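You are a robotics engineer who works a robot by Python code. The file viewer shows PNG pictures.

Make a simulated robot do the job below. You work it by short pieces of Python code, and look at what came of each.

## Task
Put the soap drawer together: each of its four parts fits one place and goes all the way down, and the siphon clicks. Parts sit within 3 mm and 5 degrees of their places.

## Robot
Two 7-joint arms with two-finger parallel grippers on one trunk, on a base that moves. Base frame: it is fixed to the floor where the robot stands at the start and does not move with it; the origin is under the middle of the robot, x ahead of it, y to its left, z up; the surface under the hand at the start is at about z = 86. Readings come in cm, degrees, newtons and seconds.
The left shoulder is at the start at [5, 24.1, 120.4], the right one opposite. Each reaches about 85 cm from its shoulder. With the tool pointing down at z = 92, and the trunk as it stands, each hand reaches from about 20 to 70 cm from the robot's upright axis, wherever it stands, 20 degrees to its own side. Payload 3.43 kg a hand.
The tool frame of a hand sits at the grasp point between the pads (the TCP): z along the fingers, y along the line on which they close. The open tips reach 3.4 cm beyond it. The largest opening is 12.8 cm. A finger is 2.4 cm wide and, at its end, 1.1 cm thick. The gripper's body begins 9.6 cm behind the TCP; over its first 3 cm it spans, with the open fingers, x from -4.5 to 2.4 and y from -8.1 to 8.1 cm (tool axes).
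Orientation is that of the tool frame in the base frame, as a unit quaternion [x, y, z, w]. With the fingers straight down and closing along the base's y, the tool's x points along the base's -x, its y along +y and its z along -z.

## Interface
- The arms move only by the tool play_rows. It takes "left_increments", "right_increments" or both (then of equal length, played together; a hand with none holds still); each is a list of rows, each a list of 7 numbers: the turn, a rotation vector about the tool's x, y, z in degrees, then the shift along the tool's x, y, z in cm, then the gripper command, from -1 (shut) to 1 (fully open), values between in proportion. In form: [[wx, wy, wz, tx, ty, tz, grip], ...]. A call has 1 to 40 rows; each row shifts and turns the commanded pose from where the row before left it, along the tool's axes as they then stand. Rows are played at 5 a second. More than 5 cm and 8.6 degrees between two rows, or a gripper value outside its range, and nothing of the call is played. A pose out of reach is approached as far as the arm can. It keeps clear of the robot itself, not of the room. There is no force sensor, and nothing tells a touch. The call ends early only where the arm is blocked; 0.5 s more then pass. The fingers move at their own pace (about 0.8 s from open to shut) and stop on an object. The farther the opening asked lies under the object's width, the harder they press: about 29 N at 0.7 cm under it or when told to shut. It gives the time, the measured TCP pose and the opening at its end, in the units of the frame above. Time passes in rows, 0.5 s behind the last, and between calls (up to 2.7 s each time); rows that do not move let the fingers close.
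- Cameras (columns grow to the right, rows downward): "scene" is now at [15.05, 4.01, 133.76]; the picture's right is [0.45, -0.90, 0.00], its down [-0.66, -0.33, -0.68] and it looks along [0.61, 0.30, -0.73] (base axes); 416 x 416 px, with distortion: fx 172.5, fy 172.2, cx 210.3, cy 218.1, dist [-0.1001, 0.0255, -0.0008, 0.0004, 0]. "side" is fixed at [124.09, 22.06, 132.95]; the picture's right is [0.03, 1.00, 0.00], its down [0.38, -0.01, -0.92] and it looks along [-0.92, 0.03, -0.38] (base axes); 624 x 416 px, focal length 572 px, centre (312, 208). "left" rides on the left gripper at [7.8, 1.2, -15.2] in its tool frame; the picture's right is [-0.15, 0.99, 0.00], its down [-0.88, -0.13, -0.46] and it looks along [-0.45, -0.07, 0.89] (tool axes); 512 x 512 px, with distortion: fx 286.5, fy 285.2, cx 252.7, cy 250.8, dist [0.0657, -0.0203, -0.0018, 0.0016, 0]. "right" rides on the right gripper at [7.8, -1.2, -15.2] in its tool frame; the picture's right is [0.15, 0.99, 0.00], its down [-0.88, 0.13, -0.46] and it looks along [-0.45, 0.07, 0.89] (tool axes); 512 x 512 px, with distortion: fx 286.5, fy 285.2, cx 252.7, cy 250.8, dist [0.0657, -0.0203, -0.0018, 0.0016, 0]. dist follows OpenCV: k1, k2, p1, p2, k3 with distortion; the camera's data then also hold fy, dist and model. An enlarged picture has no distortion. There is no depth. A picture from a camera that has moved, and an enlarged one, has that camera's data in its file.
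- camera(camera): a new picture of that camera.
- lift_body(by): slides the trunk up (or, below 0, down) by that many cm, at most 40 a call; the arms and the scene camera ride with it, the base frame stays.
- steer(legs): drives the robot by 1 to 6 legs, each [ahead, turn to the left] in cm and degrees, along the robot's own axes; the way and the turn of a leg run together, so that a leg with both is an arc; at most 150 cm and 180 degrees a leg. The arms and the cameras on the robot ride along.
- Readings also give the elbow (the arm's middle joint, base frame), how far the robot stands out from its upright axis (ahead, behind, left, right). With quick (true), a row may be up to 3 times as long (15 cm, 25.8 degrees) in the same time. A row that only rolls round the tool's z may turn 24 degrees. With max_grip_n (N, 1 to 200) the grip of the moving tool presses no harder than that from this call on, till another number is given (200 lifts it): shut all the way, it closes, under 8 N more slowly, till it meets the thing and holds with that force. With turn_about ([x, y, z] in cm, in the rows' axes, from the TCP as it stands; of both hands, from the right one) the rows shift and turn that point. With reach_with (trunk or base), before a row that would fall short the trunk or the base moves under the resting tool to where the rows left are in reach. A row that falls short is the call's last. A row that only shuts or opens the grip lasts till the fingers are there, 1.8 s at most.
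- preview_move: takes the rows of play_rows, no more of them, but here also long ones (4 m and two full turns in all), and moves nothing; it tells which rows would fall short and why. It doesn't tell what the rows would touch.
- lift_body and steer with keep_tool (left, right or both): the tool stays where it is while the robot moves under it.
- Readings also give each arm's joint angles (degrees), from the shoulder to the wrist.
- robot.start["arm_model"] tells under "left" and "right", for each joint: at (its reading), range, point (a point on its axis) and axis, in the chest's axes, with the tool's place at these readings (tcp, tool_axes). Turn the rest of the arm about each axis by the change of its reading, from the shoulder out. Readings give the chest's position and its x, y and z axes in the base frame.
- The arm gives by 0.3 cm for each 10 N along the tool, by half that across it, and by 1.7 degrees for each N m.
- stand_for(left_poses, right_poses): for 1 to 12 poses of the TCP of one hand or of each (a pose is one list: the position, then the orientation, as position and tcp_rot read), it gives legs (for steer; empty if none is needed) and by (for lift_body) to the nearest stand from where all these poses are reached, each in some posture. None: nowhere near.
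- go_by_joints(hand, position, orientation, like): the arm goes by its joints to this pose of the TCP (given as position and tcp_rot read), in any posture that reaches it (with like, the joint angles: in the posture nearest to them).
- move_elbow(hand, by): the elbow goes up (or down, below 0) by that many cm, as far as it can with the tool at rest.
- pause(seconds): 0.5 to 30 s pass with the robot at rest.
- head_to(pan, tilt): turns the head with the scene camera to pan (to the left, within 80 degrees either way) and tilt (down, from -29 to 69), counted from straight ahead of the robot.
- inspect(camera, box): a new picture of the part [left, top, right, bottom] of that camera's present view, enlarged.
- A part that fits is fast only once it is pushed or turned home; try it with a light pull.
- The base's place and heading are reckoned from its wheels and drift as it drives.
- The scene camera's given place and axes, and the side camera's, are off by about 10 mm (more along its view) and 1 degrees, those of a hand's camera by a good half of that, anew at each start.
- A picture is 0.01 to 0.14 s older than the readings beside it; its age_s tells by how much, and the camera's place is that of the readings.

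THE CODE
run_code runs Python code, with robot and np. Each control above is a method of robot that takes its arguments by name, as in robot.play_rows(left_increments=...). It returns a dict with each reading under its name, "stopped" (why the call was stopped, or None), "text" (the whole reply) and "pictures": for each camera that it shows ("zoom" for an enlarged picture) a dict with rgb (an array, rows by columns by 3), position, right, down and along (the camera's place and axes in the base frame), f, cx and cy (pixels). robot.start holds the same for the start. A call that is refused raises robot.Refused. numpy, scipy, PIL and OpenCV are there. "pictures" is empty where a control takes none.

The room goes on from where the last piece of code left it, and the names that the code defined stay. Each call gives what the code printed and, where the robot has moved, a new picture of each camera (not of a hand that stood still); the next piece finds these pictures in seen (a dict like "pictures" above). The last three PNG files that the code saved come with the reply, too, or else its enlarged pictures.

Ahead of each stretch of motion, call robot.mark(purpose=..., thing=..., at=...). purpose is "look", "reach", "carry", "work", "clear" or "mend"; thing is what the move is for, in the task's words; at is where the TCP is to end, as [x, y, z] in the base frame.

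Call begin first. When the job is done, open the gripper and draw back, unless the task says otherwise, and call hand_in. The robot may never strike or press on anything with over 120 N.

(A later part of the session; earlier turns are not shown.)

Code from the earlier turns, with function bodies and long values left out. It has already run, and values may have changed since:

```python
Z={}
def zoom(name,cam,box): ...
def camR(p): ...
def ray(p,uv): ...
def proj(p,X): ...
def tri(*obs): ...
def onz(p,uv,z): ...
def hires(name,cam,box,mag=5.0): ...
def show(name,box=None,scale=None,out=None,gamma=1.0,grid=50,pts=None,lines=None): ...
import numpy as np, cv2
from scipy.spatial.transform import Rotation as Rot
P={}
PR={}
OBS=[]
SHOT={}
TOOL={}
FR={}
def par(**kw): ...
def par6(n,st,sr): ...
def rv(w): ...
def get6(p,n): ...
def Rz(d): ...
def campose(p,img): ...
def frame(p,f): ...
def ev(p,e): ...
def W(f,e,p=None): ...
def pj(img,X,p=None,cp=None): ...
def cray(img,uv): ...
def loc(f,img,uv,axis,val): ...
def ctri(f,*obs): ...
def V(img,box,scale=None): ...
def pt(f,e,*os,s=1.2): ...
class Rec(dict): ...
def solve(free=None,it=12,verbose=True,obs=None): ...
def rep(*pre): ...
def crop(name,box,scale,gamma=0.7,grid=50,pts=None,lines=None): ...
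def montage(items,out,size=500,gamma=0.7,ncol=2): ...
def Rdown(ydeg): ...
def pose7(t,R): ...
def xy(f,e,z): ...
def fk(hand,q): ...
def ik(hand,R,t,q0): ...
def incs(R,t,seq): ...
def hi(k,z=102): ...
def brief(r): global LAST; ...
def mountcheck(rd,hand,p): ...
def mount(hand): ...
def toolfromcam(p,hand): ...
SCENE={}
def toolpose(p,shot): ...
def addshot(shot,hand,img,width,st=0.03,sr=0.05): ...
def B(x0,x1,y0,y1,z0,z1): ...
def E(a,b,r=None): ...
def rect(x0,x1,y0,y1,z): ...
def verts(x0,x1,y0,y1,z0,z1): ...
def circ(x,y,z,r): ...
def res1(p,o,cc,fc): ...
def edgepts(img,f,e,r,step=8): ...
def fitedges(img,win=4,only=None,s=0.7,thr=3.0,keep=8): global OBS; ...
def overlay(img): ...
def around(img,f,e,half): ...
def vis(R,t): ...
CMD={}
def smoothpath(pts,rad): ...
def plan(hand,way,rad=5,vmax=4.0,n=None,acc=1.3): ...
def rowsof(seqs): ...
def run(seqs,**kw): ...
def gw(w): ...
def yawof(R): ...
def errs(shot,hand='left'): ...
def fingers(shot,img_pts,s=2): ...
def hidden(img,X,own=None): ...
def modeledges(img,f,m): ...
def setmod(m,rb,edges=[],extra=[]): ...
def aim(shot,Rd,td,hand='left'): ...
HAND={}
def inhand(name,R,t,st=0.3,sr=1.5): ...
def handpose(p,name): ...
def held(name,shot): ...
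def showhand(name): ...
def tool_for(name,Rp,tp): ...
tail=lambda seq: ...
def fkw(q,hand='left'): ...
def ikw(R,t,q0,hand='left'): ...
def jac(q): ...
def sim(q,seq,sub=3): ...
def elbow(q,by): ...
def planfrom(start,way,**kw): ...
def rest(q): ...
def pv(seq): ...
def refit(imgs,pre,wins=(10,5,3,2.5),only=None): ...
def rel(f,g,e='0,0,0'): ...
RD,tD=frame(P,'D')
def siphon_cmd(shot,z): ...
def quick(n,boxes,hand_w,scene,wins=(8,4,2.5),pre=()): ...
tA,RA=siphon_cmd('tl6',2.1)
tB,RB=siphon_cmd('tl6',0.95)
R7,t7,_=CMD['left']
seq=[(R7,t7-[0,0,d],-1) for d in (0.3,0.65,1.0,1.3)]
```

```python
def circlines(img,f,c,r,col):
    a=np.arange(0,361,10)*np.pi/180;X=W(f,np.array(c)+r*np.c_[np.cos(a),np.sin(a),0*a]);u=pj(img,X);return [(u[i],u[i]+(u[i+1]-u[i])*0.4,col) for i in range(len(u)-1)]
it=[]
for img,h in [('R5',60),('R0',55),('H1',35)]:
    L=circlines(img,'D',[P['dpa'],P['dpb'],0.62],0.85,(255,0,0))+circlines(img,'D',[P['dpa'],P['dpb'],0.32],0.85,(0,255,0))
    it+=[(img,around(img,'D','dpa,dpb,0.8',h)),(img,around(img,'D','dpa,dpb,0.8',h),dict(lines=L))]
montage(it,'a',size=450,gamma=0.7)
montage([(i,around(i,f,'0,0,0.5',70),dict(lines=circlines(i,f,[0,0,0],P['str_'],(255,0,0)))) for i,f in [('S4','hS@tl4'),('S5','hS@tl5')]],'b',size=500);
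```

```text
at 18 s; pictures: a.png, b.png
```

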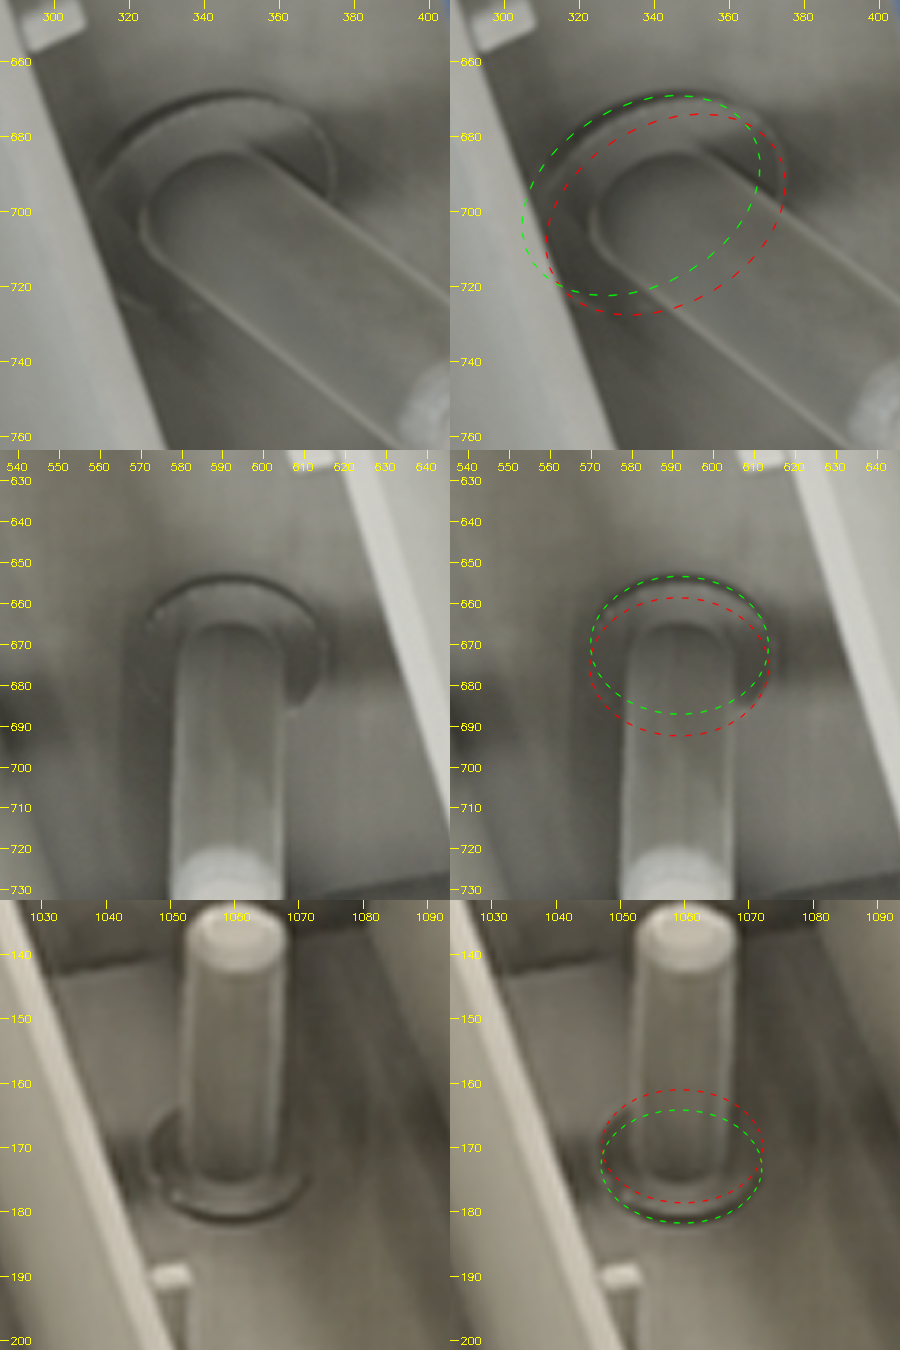

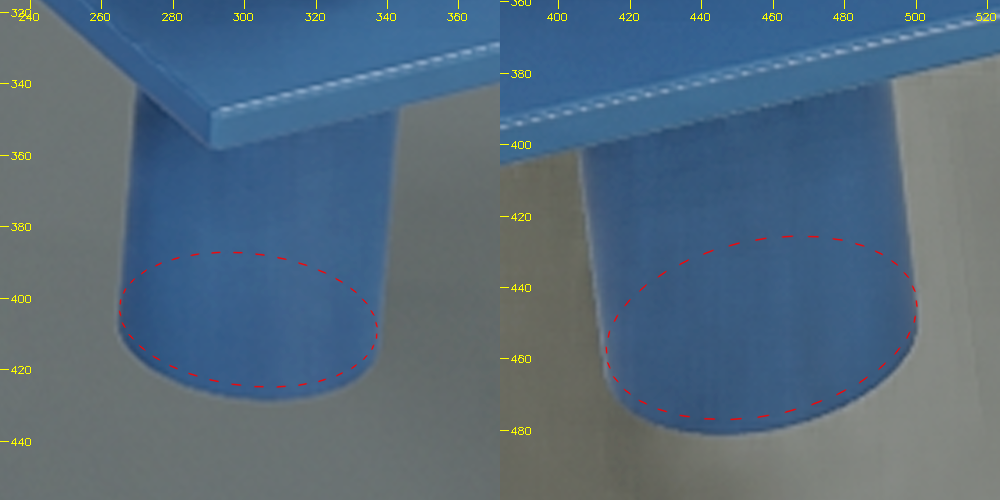

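```python
DREL={}
def newD(name,base='D',st=0.1,sr=0.3):
    par6(name,st,sr)
    def f(p):
        R,t=FR[base](p);dR,dt=get6(p,name);c=np.array([12.,0,0]);return R@dR,t+R@(dt+c-dR@c)
    FR[name]=f
newD('D8')
for i in ['L8','S8','H8']:
    SCENE[i]=[('D8','D'),(held('hS','tl8'),'S'),('tl8','hand')];OBS[:]=[o for o in OBS if o['img']!=i]
refit(['L8','S8','H8'],('tl8_','th8_','D8_'),wins=(4,3,2.5));rep('D8');errs('tl8');print('siphon in drawer',*rel('hS@tl8','D8'))
it=[]
for img,h in [('R5',55),('R2',55)]:
    for z,r_ in [(0.45,0.88),(0.53,0.88)]:
        it+=[(img,around(img,'D','dpa,dpb,0.6',h),dict(lines=circlines(img,'D',[P['dpa'],P['dpb'],z],r_,(255,0,0))+circlines(img,'D',[P['dpa'],P['dpb'],z],0.5,(0,255,0))))]
montage(it,'a',size=550,gamma=0.7);
print(np.abs(Z['L8']['rgb'][150:1000,430:880].astype(int)-Z['L7']['rgb'][150:1000,430:880]).mean())
g=lambda n,b:cv2.cvtColor(Z[n]['rgb'][b[1]:b[3],b[0]:b[2]],cv2.COLOR_RGB2GRAY).astype(np.float32)
print('MAX shift',cv2.phaseCorrelate(g('L7',[540,690,820,850]),g('L8',[540,690,820,850])))
```

```text
[12, 18, 28]
D8_tx=-0.050(0.03) D8_rx=-0.017(0.04) D8_ty=0.018(0.00) D8_ry=0.004(0.03) D8_tz=-0.018(0.02) D8_rz=-0.007(0.02)
tl8 given-cmd [-0.04  -0.118  0.912] fit-cmd [-0.081 -0.099  0.897] rot [-0.153 -0.089 -0.004]
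siphon in drawer [20.487 -1.505  0.646] [-0.029 -0.031  0.132]
7.083623529411764
MAX shift ((0.18323257704679463, -0.011103081904224155), 0.9644322087367375)
at 18 s; pictures: a.png
```

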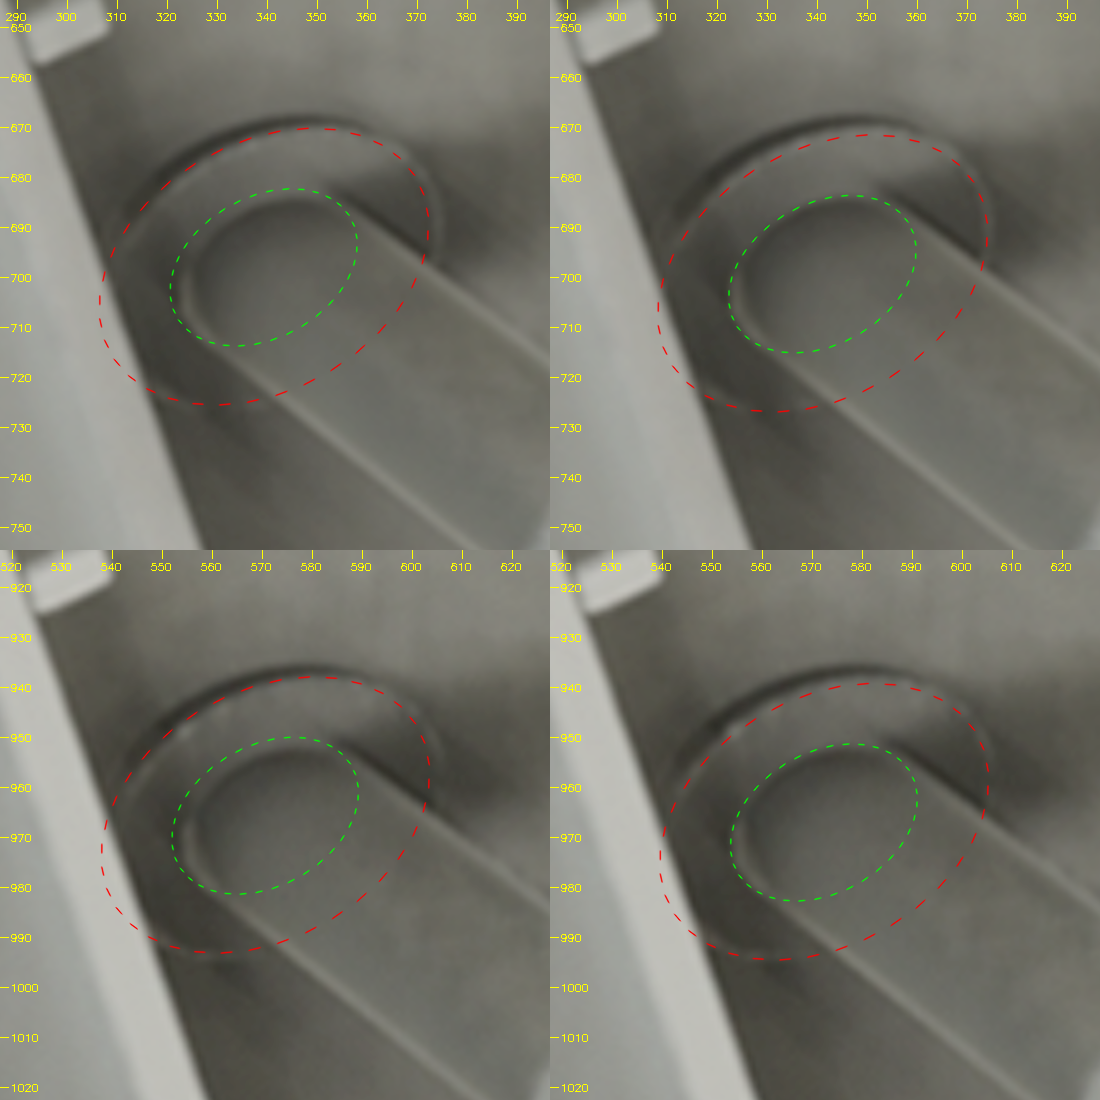

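```python
R8,t8,_=CMD['left']
seq=[(R8,t8+[0,0,d],-1) for d in (0.5,0.95,1.2)]
robot.mark(purpose='work',thing='siphon',at=[float(v) for v in t8+[0,0,1.2]])
r=run({'left':seq})
newD('D9',sr=0.8)
quick(9,{'left':[130,60,330,280],'side':[65,275,240,410],'scene':[183,188,262,265]},0.87,[('D9','D'),('hS','S')],pre=('D9_',),wins=(10,6,3,2.5))
print('siphon in drawer',*rel('hS@tl9','D9'),'in old',*rel('hS@tl9','D'));rep('D9')
v2=montage([('L9',None,overlay('L9')),('S9',None,overlay('S9'))],'b',size=800,gamma=0.7)
```

```text
stopped: None clock 18.6 chest [5.92, -0.9, 120.32]
left cmd [67.424  3.747 94.289] read [67.44, 3.67, 94.13] w 0.87 q [76.7, 33.5, -71.9, 72.0, 75.8, -96.3, 76.2]
L9 9 (1312, 1206, 3) 1730
S9 6 (803, 1045, 3) 3396
H9 4 (462, 474, 3) 1013
[12, 28, 28]
tl9 given-cmd [ 0.039 -0.084 -0.244] fit-cmd [-0.027 -0.079 -0.134] rot [-0.036 -0.387  0.02 ]
L9 rms px 0.62; S9 rms px 0.6; H9 rms px 0.37; 
siphon in drawer [20.49  -1.504  0.647] [-0.032  0.053  0.141] in old [20.535 -1.489  0.797] [-0.047 -0.347  0.149]
D9_tx=0.049(0.02) D9_rx=-0.015(0.03) D9_ty=0.013(0.00) D9_ry=-0.401(0.02) D9_tz=0.090(0.01) D9_rz=0.009(0.01)
at 19 s; pictures: scene, side, b.png
```

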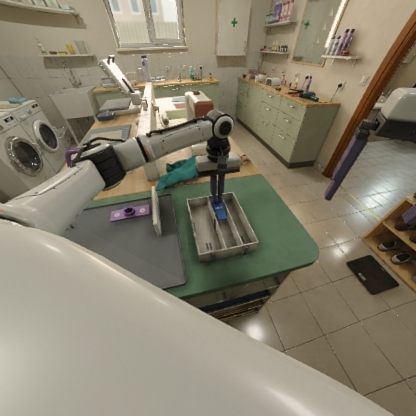

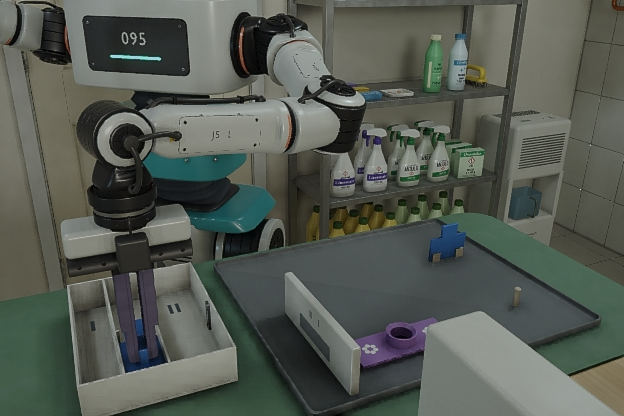

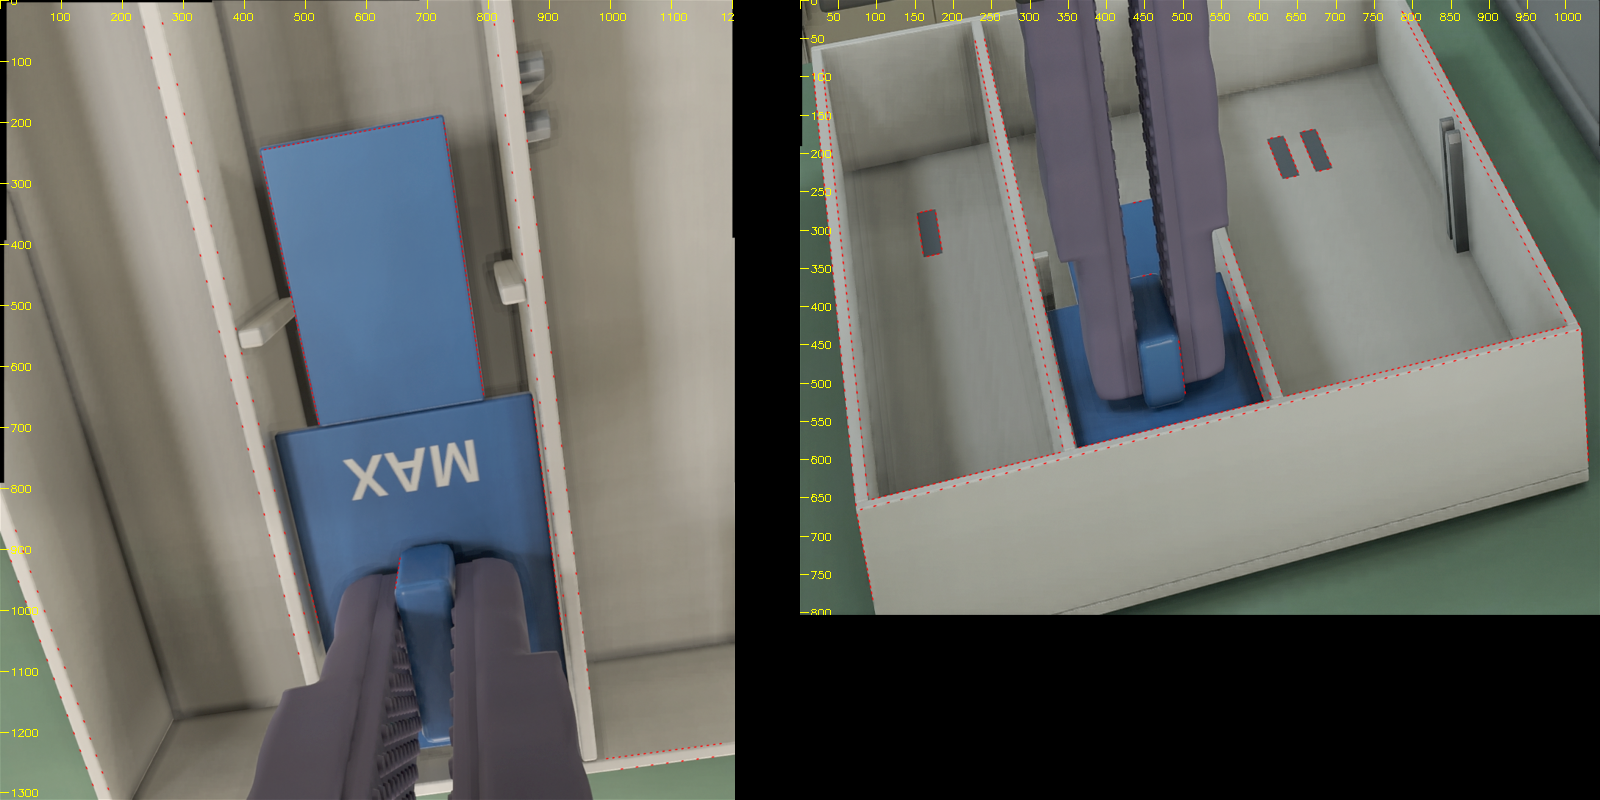

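```python
R9,t9,_=CMD['left']
tl=t9-[0,0,0.27]
seq=[(R9,tl,-1),(R9,tl,gw(1.9))]
robot.mark(purpose='clear',thing='siphon',at=[float(v) for v in tl+[0,0,3]])
r=run({'left':seq})
RN,tN=frame(P,'N');Rg=RN@Rdown(0);tg=W('N','0,0,nH-1.5+3.38')+[0,0.06,0.05]
seq=plan('left',[(np.r_[tl[:2],96.2],R9,gw(2.0)),(np.r_[tl[:2],99.6],R9,gw(3.0)),(np.r_[tg[:2],99.8],Rg,gw(4.5)),(tg,Rg,gw(3.4))],rad=[0.5,2.5,3.0],acc=0.9,vmax=3.6)
print(len(seq),pv(seq),yawof(Rg));print(np.array([np.r_[s[1],s[2]] for s in seq]).round(2))
```

```text
stopped: None clock 19.4 chest [5.9, -0.9, 120.34]
left cmd [67.424  3.747 94.019] read [67.51, 3.6, 94.06] w 1.9 q [76.6, 33.2, -71.8, 71.0, 76.1, -96.4, 75.6]
13 every row is in reach 113.32742871474757
[[67.42  3.75 94.52 -0.7 ]
 [67.42  3.75 95.86 -0.69]
 [67.42  3.75 98.04 -0.6 ]
 [66.79  5.87 99.61 -0.51]
 [65.83  9.08 99.65 -0.47]
 [64.88 12.3  99.68 -0.44]
 [63.92 15.51 99.71 -0.4 ]
 [62.96 18.72 99.74 -0.37]
 [62.01 21.93 99.77 -0.33]
 [61.25 24.47 98.8  -0.34]
 [61.1  24.99 96.81 -0.41]
 [61.1  24.99 95.56 -0.45]
 [61.1  24.99 95.14 -0.47]]
at 19 s; pictures: scene, left, side
```

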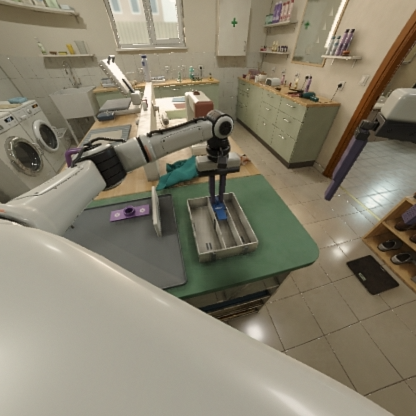

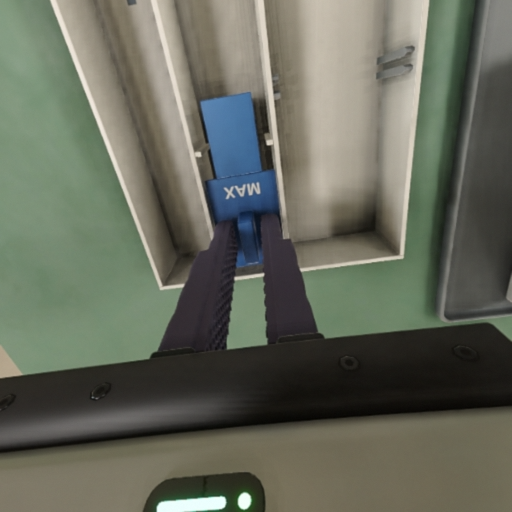

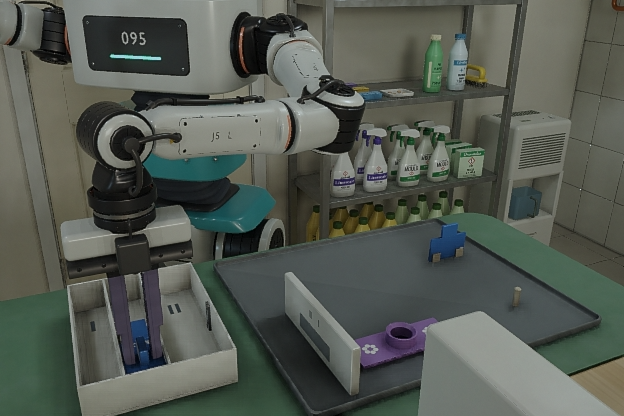

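```python
seq=plan('left',[(np.r_[tl[:2],96.2],R9,gw(2.0)),(np.r_[tl[:2],99.8],R9,gw(3.2)),(np.r_[tg[:2],100.5],Rg,gw(5.4)),(tg,Rg,gw(4.0))],rad=[0.5,2.5,2.8],acc=0.6,vmax=3.6)
print(len(seq),pv(seq));print(np.array([np.r_[s[1],s[2]] for s in seq]).round(2)[-7:])
robot.mark(purpose='reach',thing='front panel',at=[float(v) for v in tg])
r=run({'left':seq})
newD('D10')
quick(10,{'left':[0,30,300,330]},4.0,[('N','N'),('C','C')])
R1,t1=toolpose(P,'tl10');print('panel top in tool',(W('N','0,0,nH')-t1)@R1,Rot.from_matrix(R1.T@Rg).as_rotvec(degrees=True))
v2=montage([('L10',None,overlay('L10'))],'b',size=1000,gamma=0.7)
```

```text
15 every row is in reach
[[ 62.84  19.14 100.31  -0.25]
 [ 61.94  22.18 100.41  -0.2 ]
 [ 61.26  24.45  99.62  -0.2 ]
 [ 61.1   24.99  97.73  -0.27]
 [ 61.1   24.99  96.29  -0.33]
 [ 61.1   24.99  95.43  -0.36]
 [ 61.1   24.99  95.14  -0.38]]
stopped: None clock 22.8 chest [5.92, -0.8, 120.57]
left cmd [61.098 24.987 95.138] read [61.17, 24.93, 95.02] w 3.98 q [68.4, 71.1, -66.8, 98.0, 83.6, -93.8, 66.8]
L10 25 (1793, 1784, 3) 1737
[17]
tl10 given-cmd [ 0.019 -0.104  0.087] fit-cmd [ 0.03  -0.091 -0.021] rot [ 0.062  0.117 -0.203]
L10 rms px 0.53; 
panel top in tool [0.013 0.037 1.909] [ 0.103 -0.083 -0.203]
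at 23 s; pictures: scene, left, side, b.png
```

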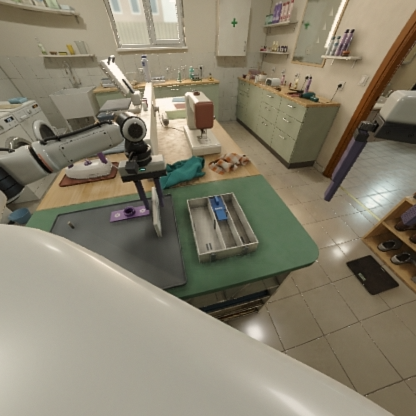

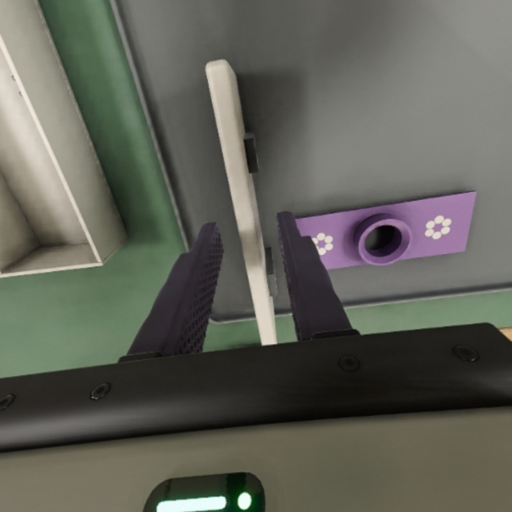

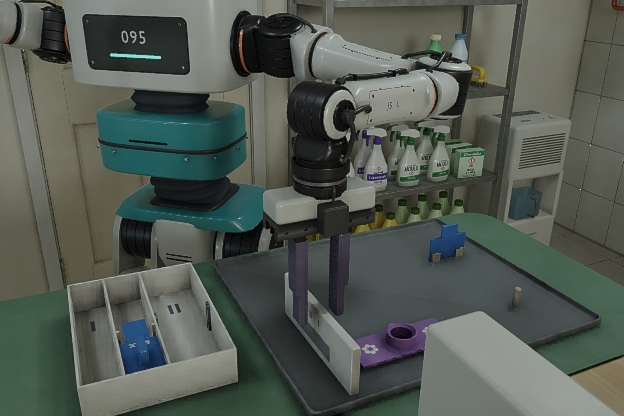

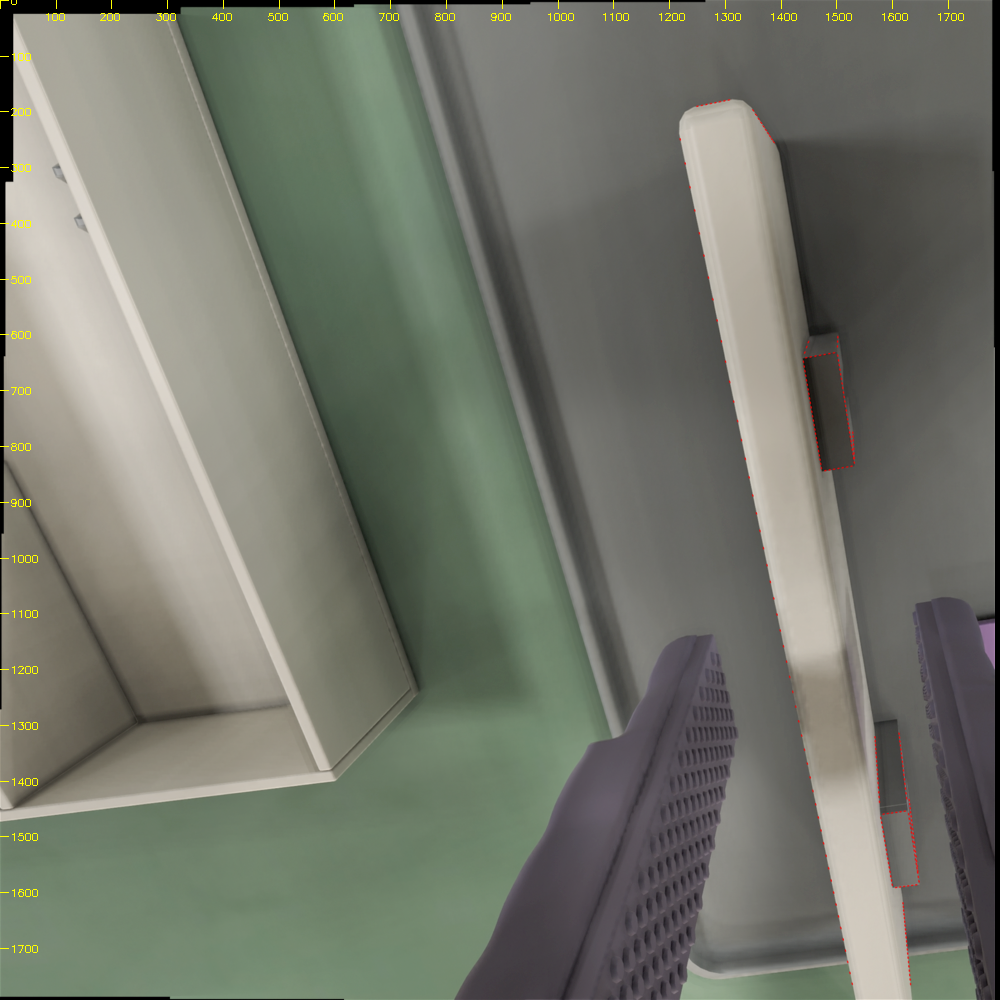

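```python
R10,t10,_=CMD['left']
r=run({'left':[(R10,t10,-1.)]})
m1=montage([('R2',around('R2','D','-0.4,5,3',115)),('R2',around('R2','D','-0.4,-5,3',85)),('L1',around('L1','D','-0.4,5,3.5',55)),('L1',around('L1','D','-0.4,-5,3.5',55))],'a',size=600,gamma=0.55)
m2=montage([('R1',around('R1','D','-0.4,5,3',70)),('R1',around('R1','D','-0.4,-5,3',70)),('L4',[520,400,700,600]),('L1',around('L1','N','1,-5,1.5',70))],'b',size=600,gamma=0.55)
```

```text
stopped: None clock 23.5 chest [5.92, -0.8, 120.57]
left cmd [61.098 24.987 95.138] read [61.17, 24.94, 95.01] w 1.13 q [68.4, 71.2, -66.8, 98.0, 83.6, -93.7, 66.8]
at 24 s; pictures: scene, left, side, a.png, b.png
```

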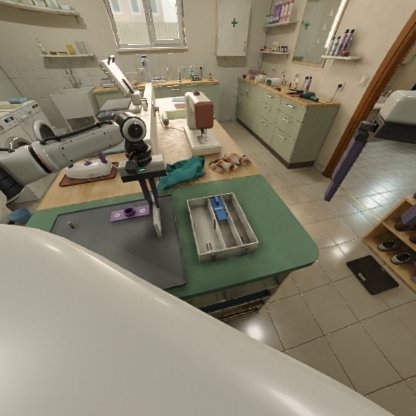

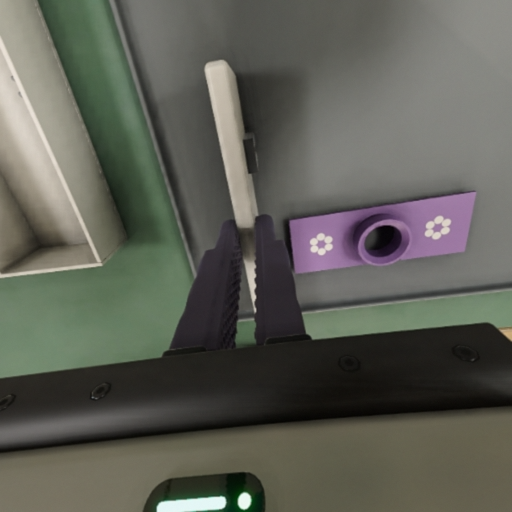

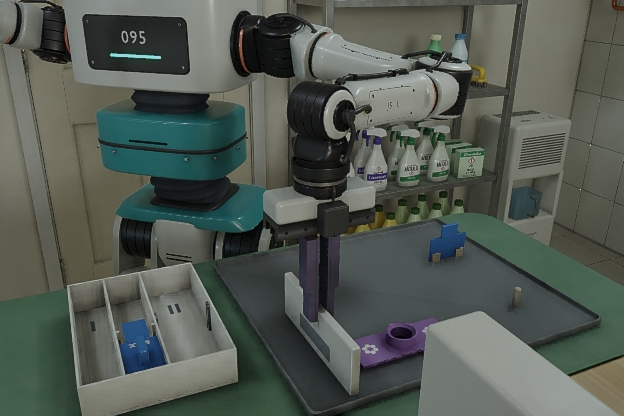

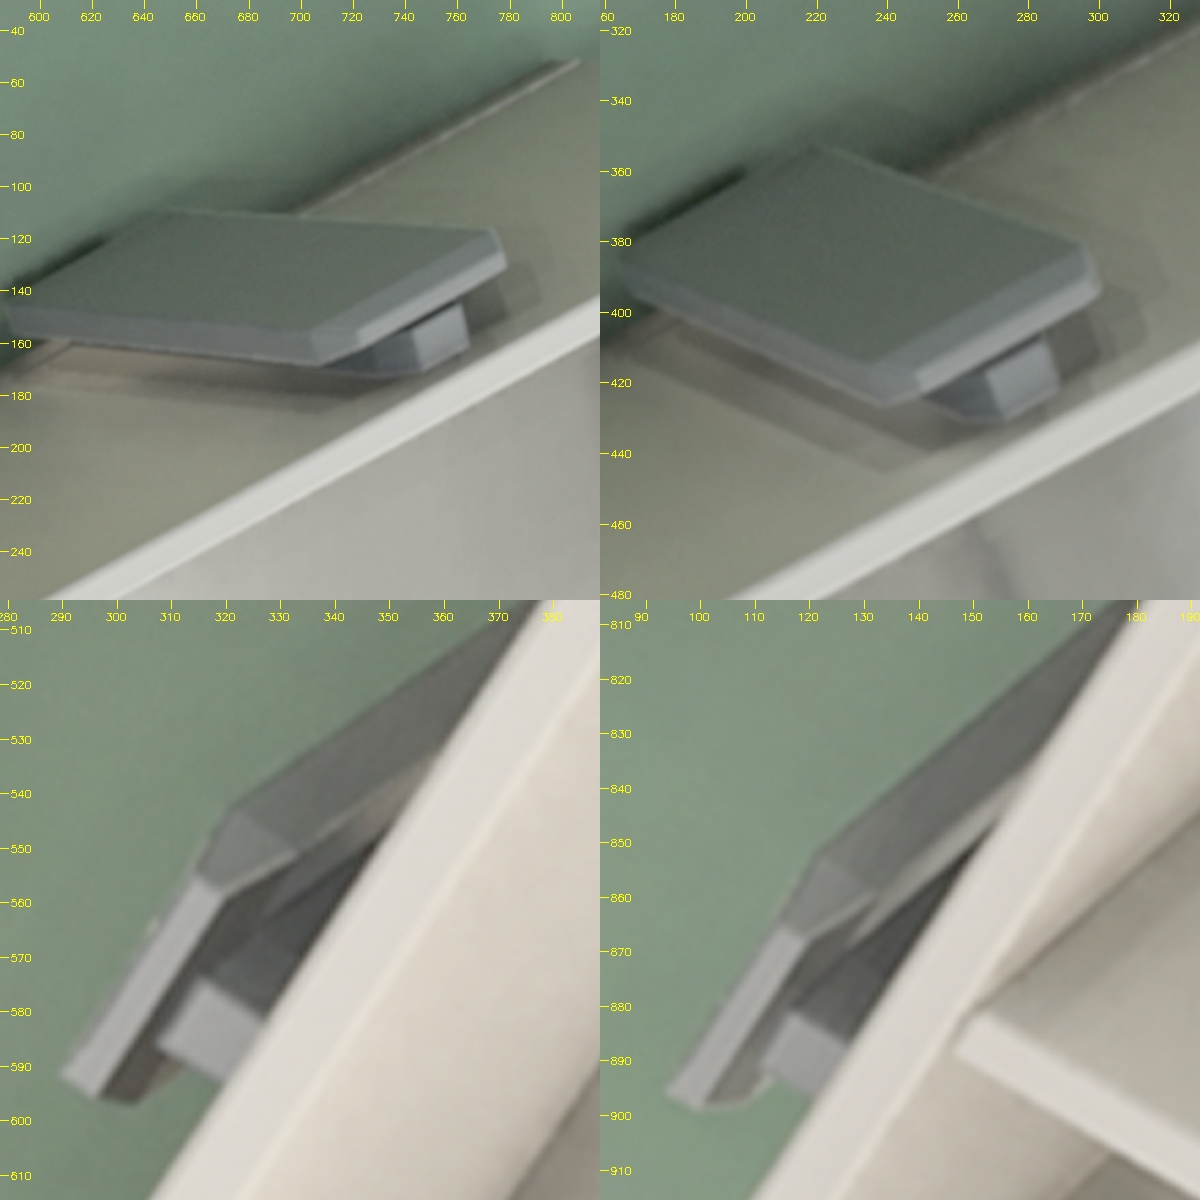

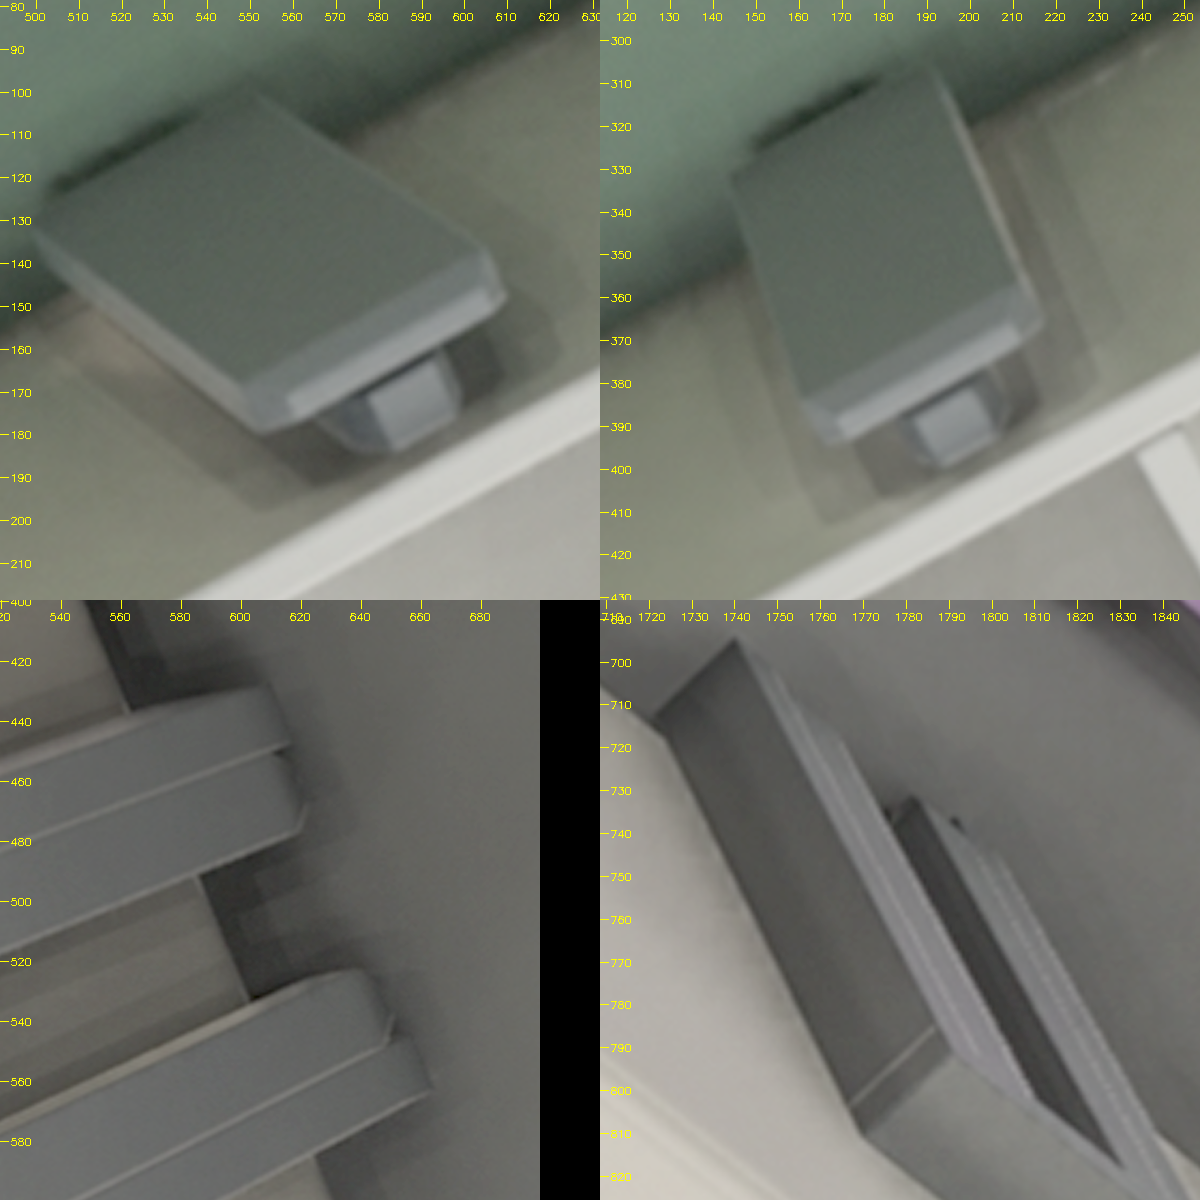

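```python
print('L top corners');
for o in [(m1(356,333),m2(286,401),m1(62,1074)),(m1(505,266),m2(492,302),m1(222,894)),(m1(362,343),m2(292,418),m1(98,1099))]: print(*ctri('D',*o))
print('R top corners')
for o in [(m1(914,373),m2(832,423),m1(667,1090)),(m1(1098,289),m2(1019,334),m1(808,936)),(m1(924,393),m2(840,441),m1(702,1104))]: print(*ctri('D',*o))
print('head outer corners at chamfer start, b=5.7:',[loc('D',*m1(*p),1,5.7) for p in [(234,806),(300,853)]],[loc('D',*m1(*p),1,-4.3) for p in [(820,851),(877,895)]])
print('lip',[loc('N',*m2(*p),0,P['nt']/2+P['kd']) for p in [(300,831),(273,753),(342,970),(390,1040),(432,1090)]])
R1,t1=toolpose(P,'tl10');Rs,ts=frame(P,'N');inhand('hN',R1.T@Rs,R1.T@(ts-t1))
par6('S1',0.3,1.);FR['S1']=lambda p:(lambda R,t,dR,dt:(R@dR,t+R@(dt+np.array([20.485,-1.5,0.645]))))(*FR['D10'](p),*get6(p,'S1'))
PR['D10_rx']=PR['D10_ry']=(0,0.01);PR['D10_tz']=(0,0.005)
quick(11,{'left':[0,30,480,300],'side':[65,255,370,410],'scene':[145,180,262,265]},1.13,[('D10','D'),('S1','S'),('hN','N'),('C','C')],pre=('D10_','hN_','S1_'),wins=(8,5,3,2.5))
rep('D10','hN','S1');showhand('hN')
v2=montage([('L11',[1100,100,1800,1300],overlay('L11')),('S11',None,overlay('S11'))],'b',size=900,gamma=0.7)
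```

```text
L top corners
[-0.567  4.444  4.524] [0.003 0.012 0.014]
[-0.458  5.551  4.52 ] [0.011 0.021 0.01 ]
[-0.447  4.448  4.517] [0.026 0.016 0.021]
R top corners
[-0.575 -5.565  4.507] [0.005 0.016 0.013]
[-0.466 -4.433  4.495] [0.011 0.014 0.014]
[-0.437 -5.562  4.492] [0.024 0.03  0.02 ]
head outer corners at chamfer start, b=5.7: [array([-0.643,  5.7  ,  4.226]), array([-0.359,  5.7  ,  4.242])] [array([-0.651, -4.3  ,  4.199]), array([-0.368, -4.3  ,  4.248])]
lip [array([1.252, 5.355, 0.183]), array([1.252, 5.739, 0.14 ]), array([1.252, 4.674, 0.319]), array([1.252, 4.269, 0.129]), array([ 1.252,  3.955, -0.086])]
L11 28 (1617, 2857, 3) 1746
S11 12 (922, 1818, 3) 3396
H11 4 (510, 702, 3) 1011
[20, 42, 35]
tl11 given-cmd [ 0.01  -0.103  0.078] fit-cmd [ 0.01  -0.069 -0.04 ] rot [ 0.056  0.107 -0.188]
L11 rms px 0.48; S11 rms px 0.49; H11 rms px 0.32; 
D10_tx=0.063(0.01) D10_rx=-0.003(0.01) D10_ty=0.016(0.00) D10_ry=0.001(0.01) D10_tz=-0.002(0.00) D10_rz=0.004(0.01)
hN_tx=-0.026(0.01) hN_rx=0.088(0.07) hN_ty=-0.008(0.01) hN_ry=-0.234(0.05) hN_tz=0.014(0.01) hN_rz=-0.041(0.02)
S1_tx=0.061(0.02) S1_rx=-0.459(0.27) S1_ty=-0.034(0.02) S1_ry=0.075(0.10) S1_tz=0.055(0.01) S1_rz=0.096(0.07)
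hN origin in tool [-0.005 -0.     8.582] axes [[0.0028, 1.0, -0.0023], [1.0, -0.0028, -0.0001], [-0.0001, -0.0023, -1.0]]
at 24 s; pictures: b.png
```

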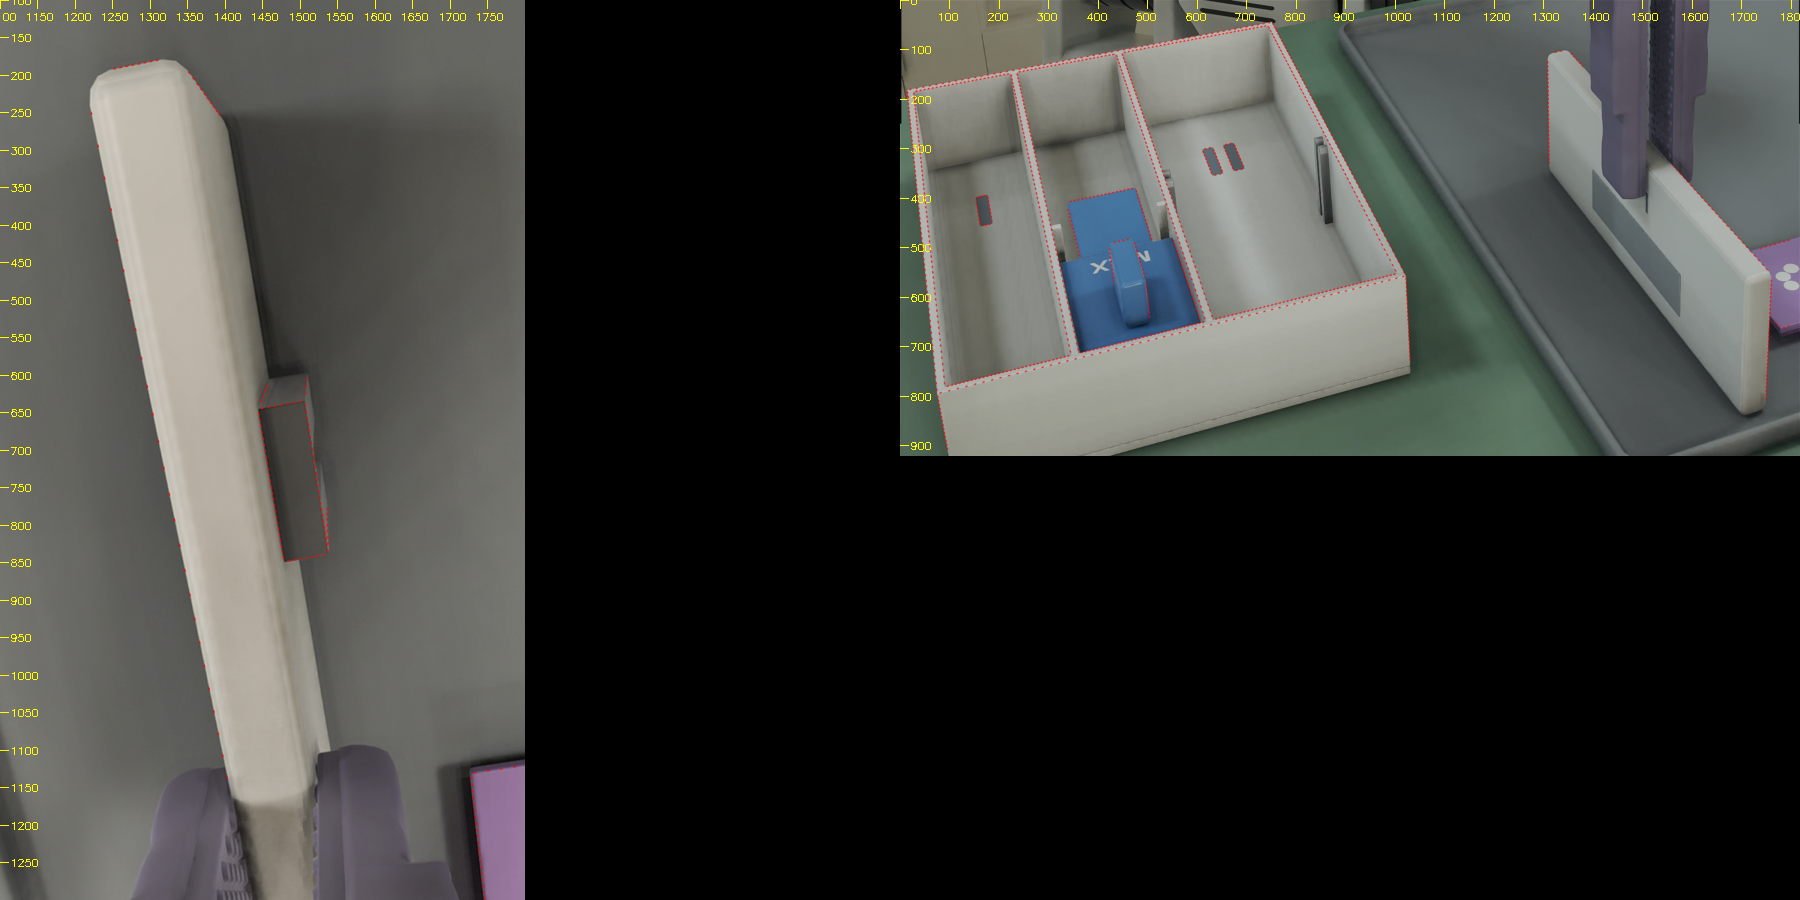

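```python
RD,tD=frame(P,'D10')
Rh,th=tool_for('hN',RD,W('D10','-1.33,0,5.6'))
R0,t0,_=CMD['left']
seq=plan('left',[(np.r_[t0[:2],101.8],R0,-1),(np.r_[th[:2],102.3],Rh,-1),(th,Rh,-1)],rad=[3.0,1.8],acc=0.7,vmax=3.4)
print(len(seq),th,pv(seq+[(Rh,th-[0,0,3],-1),(Rh,th-[0,0,6],-1)]));print(np.array([np.r_[s[1],yawof(s[0])] for s in seq]).round(1))
Cx=np.array(LAST['chest axes']).T;Cp=np.array(LAST['chest position']);print(sim(LAST['left_joint angles'],seq)[::4].round())
```

```text
19 [ 46.65   -2.989 100.26 ] every row is in reach
[[ 61.1  25.   95.6 113.3]
 [ 61.1  25.   96.7 113.3]
 [ 61.1  25.   98.5 113.3]
 [ 60.8  24.5 100.8 111.7]
 [ 59.8  22.4 101.8 104.8]
 [ 58.6  20.1 101.9  97.4]
 [ 57.4  17.9 101.9  90. ]
 [ 56.3  15.6 102.   82.6]
 [ 55.1  13.4 102.   75.2]
 [ 53.9  11.1 102.   67.8]
 [ 52.8   8.8 102.1  60.4]
 [ 51.6   6.6 102.1  53. ]
 [ 50.4   4.3 102.2  45.6]
 [ 49.3   2.1 102.2  38.2]
 [ 48.2  -0.  102.2  31.3]
 [ 47.3  -1.6 102.3  26. ]
 [ 46.8  -2.8 101.6  22.3]
 [ 46.7  -3.  100.6  21.6]
 [ 46.7  -3.  100.3  21.5]]
[[  69.   71.  -66.   98.   84.  -94.   67.    0.]
 [  76.   69.  -63.  101.   87. -104.   64.    0.]
 [  77.   59.  -64.  111.   89. -106.   54.    0.]
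 [  79.   45.  -67.  115.   89. -107.   42.    0.]
 [  80.   32.  -70.  113.   88. -107.   30.    0.]]
at 24 s; pictures: scene, side
```

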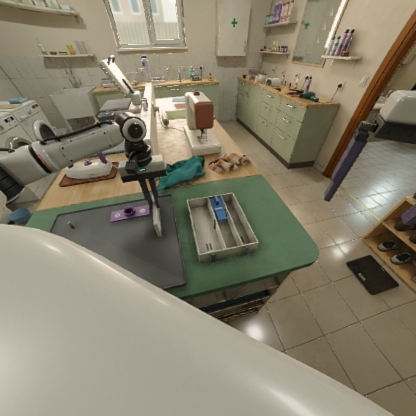

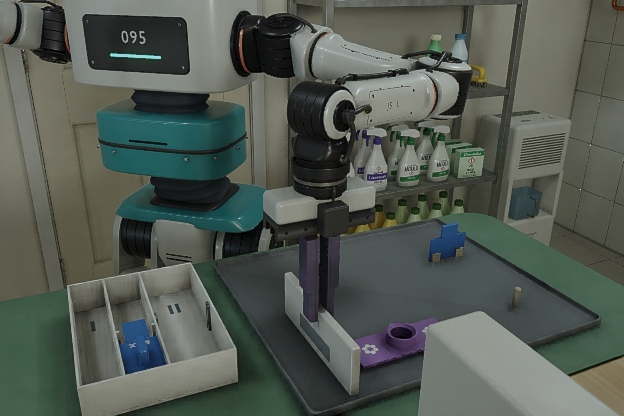

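```python
robot.mark(purpose='carry',thing='front panel',at=[float(v) for v in th])
r=run({'left':seq})
inhand('hN2',*handpose(P,'hN'),st=0.1,sr=0.7)
quick(12,{'left':[190,30,470,350],'side':[55,215,240,330],'scene':[183,188,275,275],'right':[365,60,512,220]},1.13,[('D10','D'),('S1','S'),('hN2','N')],pre=('hN2_',),wins=(14,8,5,3,2.5))
rep('hN2');showhand('hN2');print('panel in drawer',*rel('hN2@tl12','D10'))
v1=montage([('L12',None,overlay('L12'))],'a',size=1100,gamma=0.8)
v2=montage([('R12',None,overlay('R12')),('S12',None,overlay('S12'))],'b',size=900,gamma=0.7)
```

```text
stopped: None clock 27.8 chest [5.97, -0.91, 120.56]
left cmd [ 46.65   -2.989 100.26 ] read [46.48, -3.15, 100.28] w 1.13 q [84.4, 33.3, -77.3, 113.4, 89.6, -100.4, 29.4]
L12 20 (1907, 1664, 3) 1734
S12 4 (687, 1110, 3) 3413
H12 4 (523, 552, 3) 1008
R12 6 (958, 875, 3) 1764
[33, 36, 19, 11]
tl12 given-cmd [ 0.02  -0.078  0.1  ] fit-cmd [-0.063 -0.1   -0.003] rot [-0.184 -0.079 -0.141]
L12 rms px 0.79; S12 rms px 0.56; H12 rms px 0.39; R12 rms px 0.37; 
hN2_tx=0.001(0.01) hN2_rx=-0.021(0.04) hN2_ty=-0.002(0.00) hN2_ry=0.071(0.06) hN2_tz=0.022(0.01) hN2_rz=-0.026(0.03)
hN2 origin in tool [-0.006  0.001  8.56 ] axes [[0.0024, 1.0, -0.001], [1.0, -0.0024, 0.0003], [0.0003, -0.001, -1.0]]
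panel in drawer [-1.423 -0.101  5.619] [-0.221  0.066 -0.166]
at 28 s; pictures: scene, left, side, a.png, b.png
```

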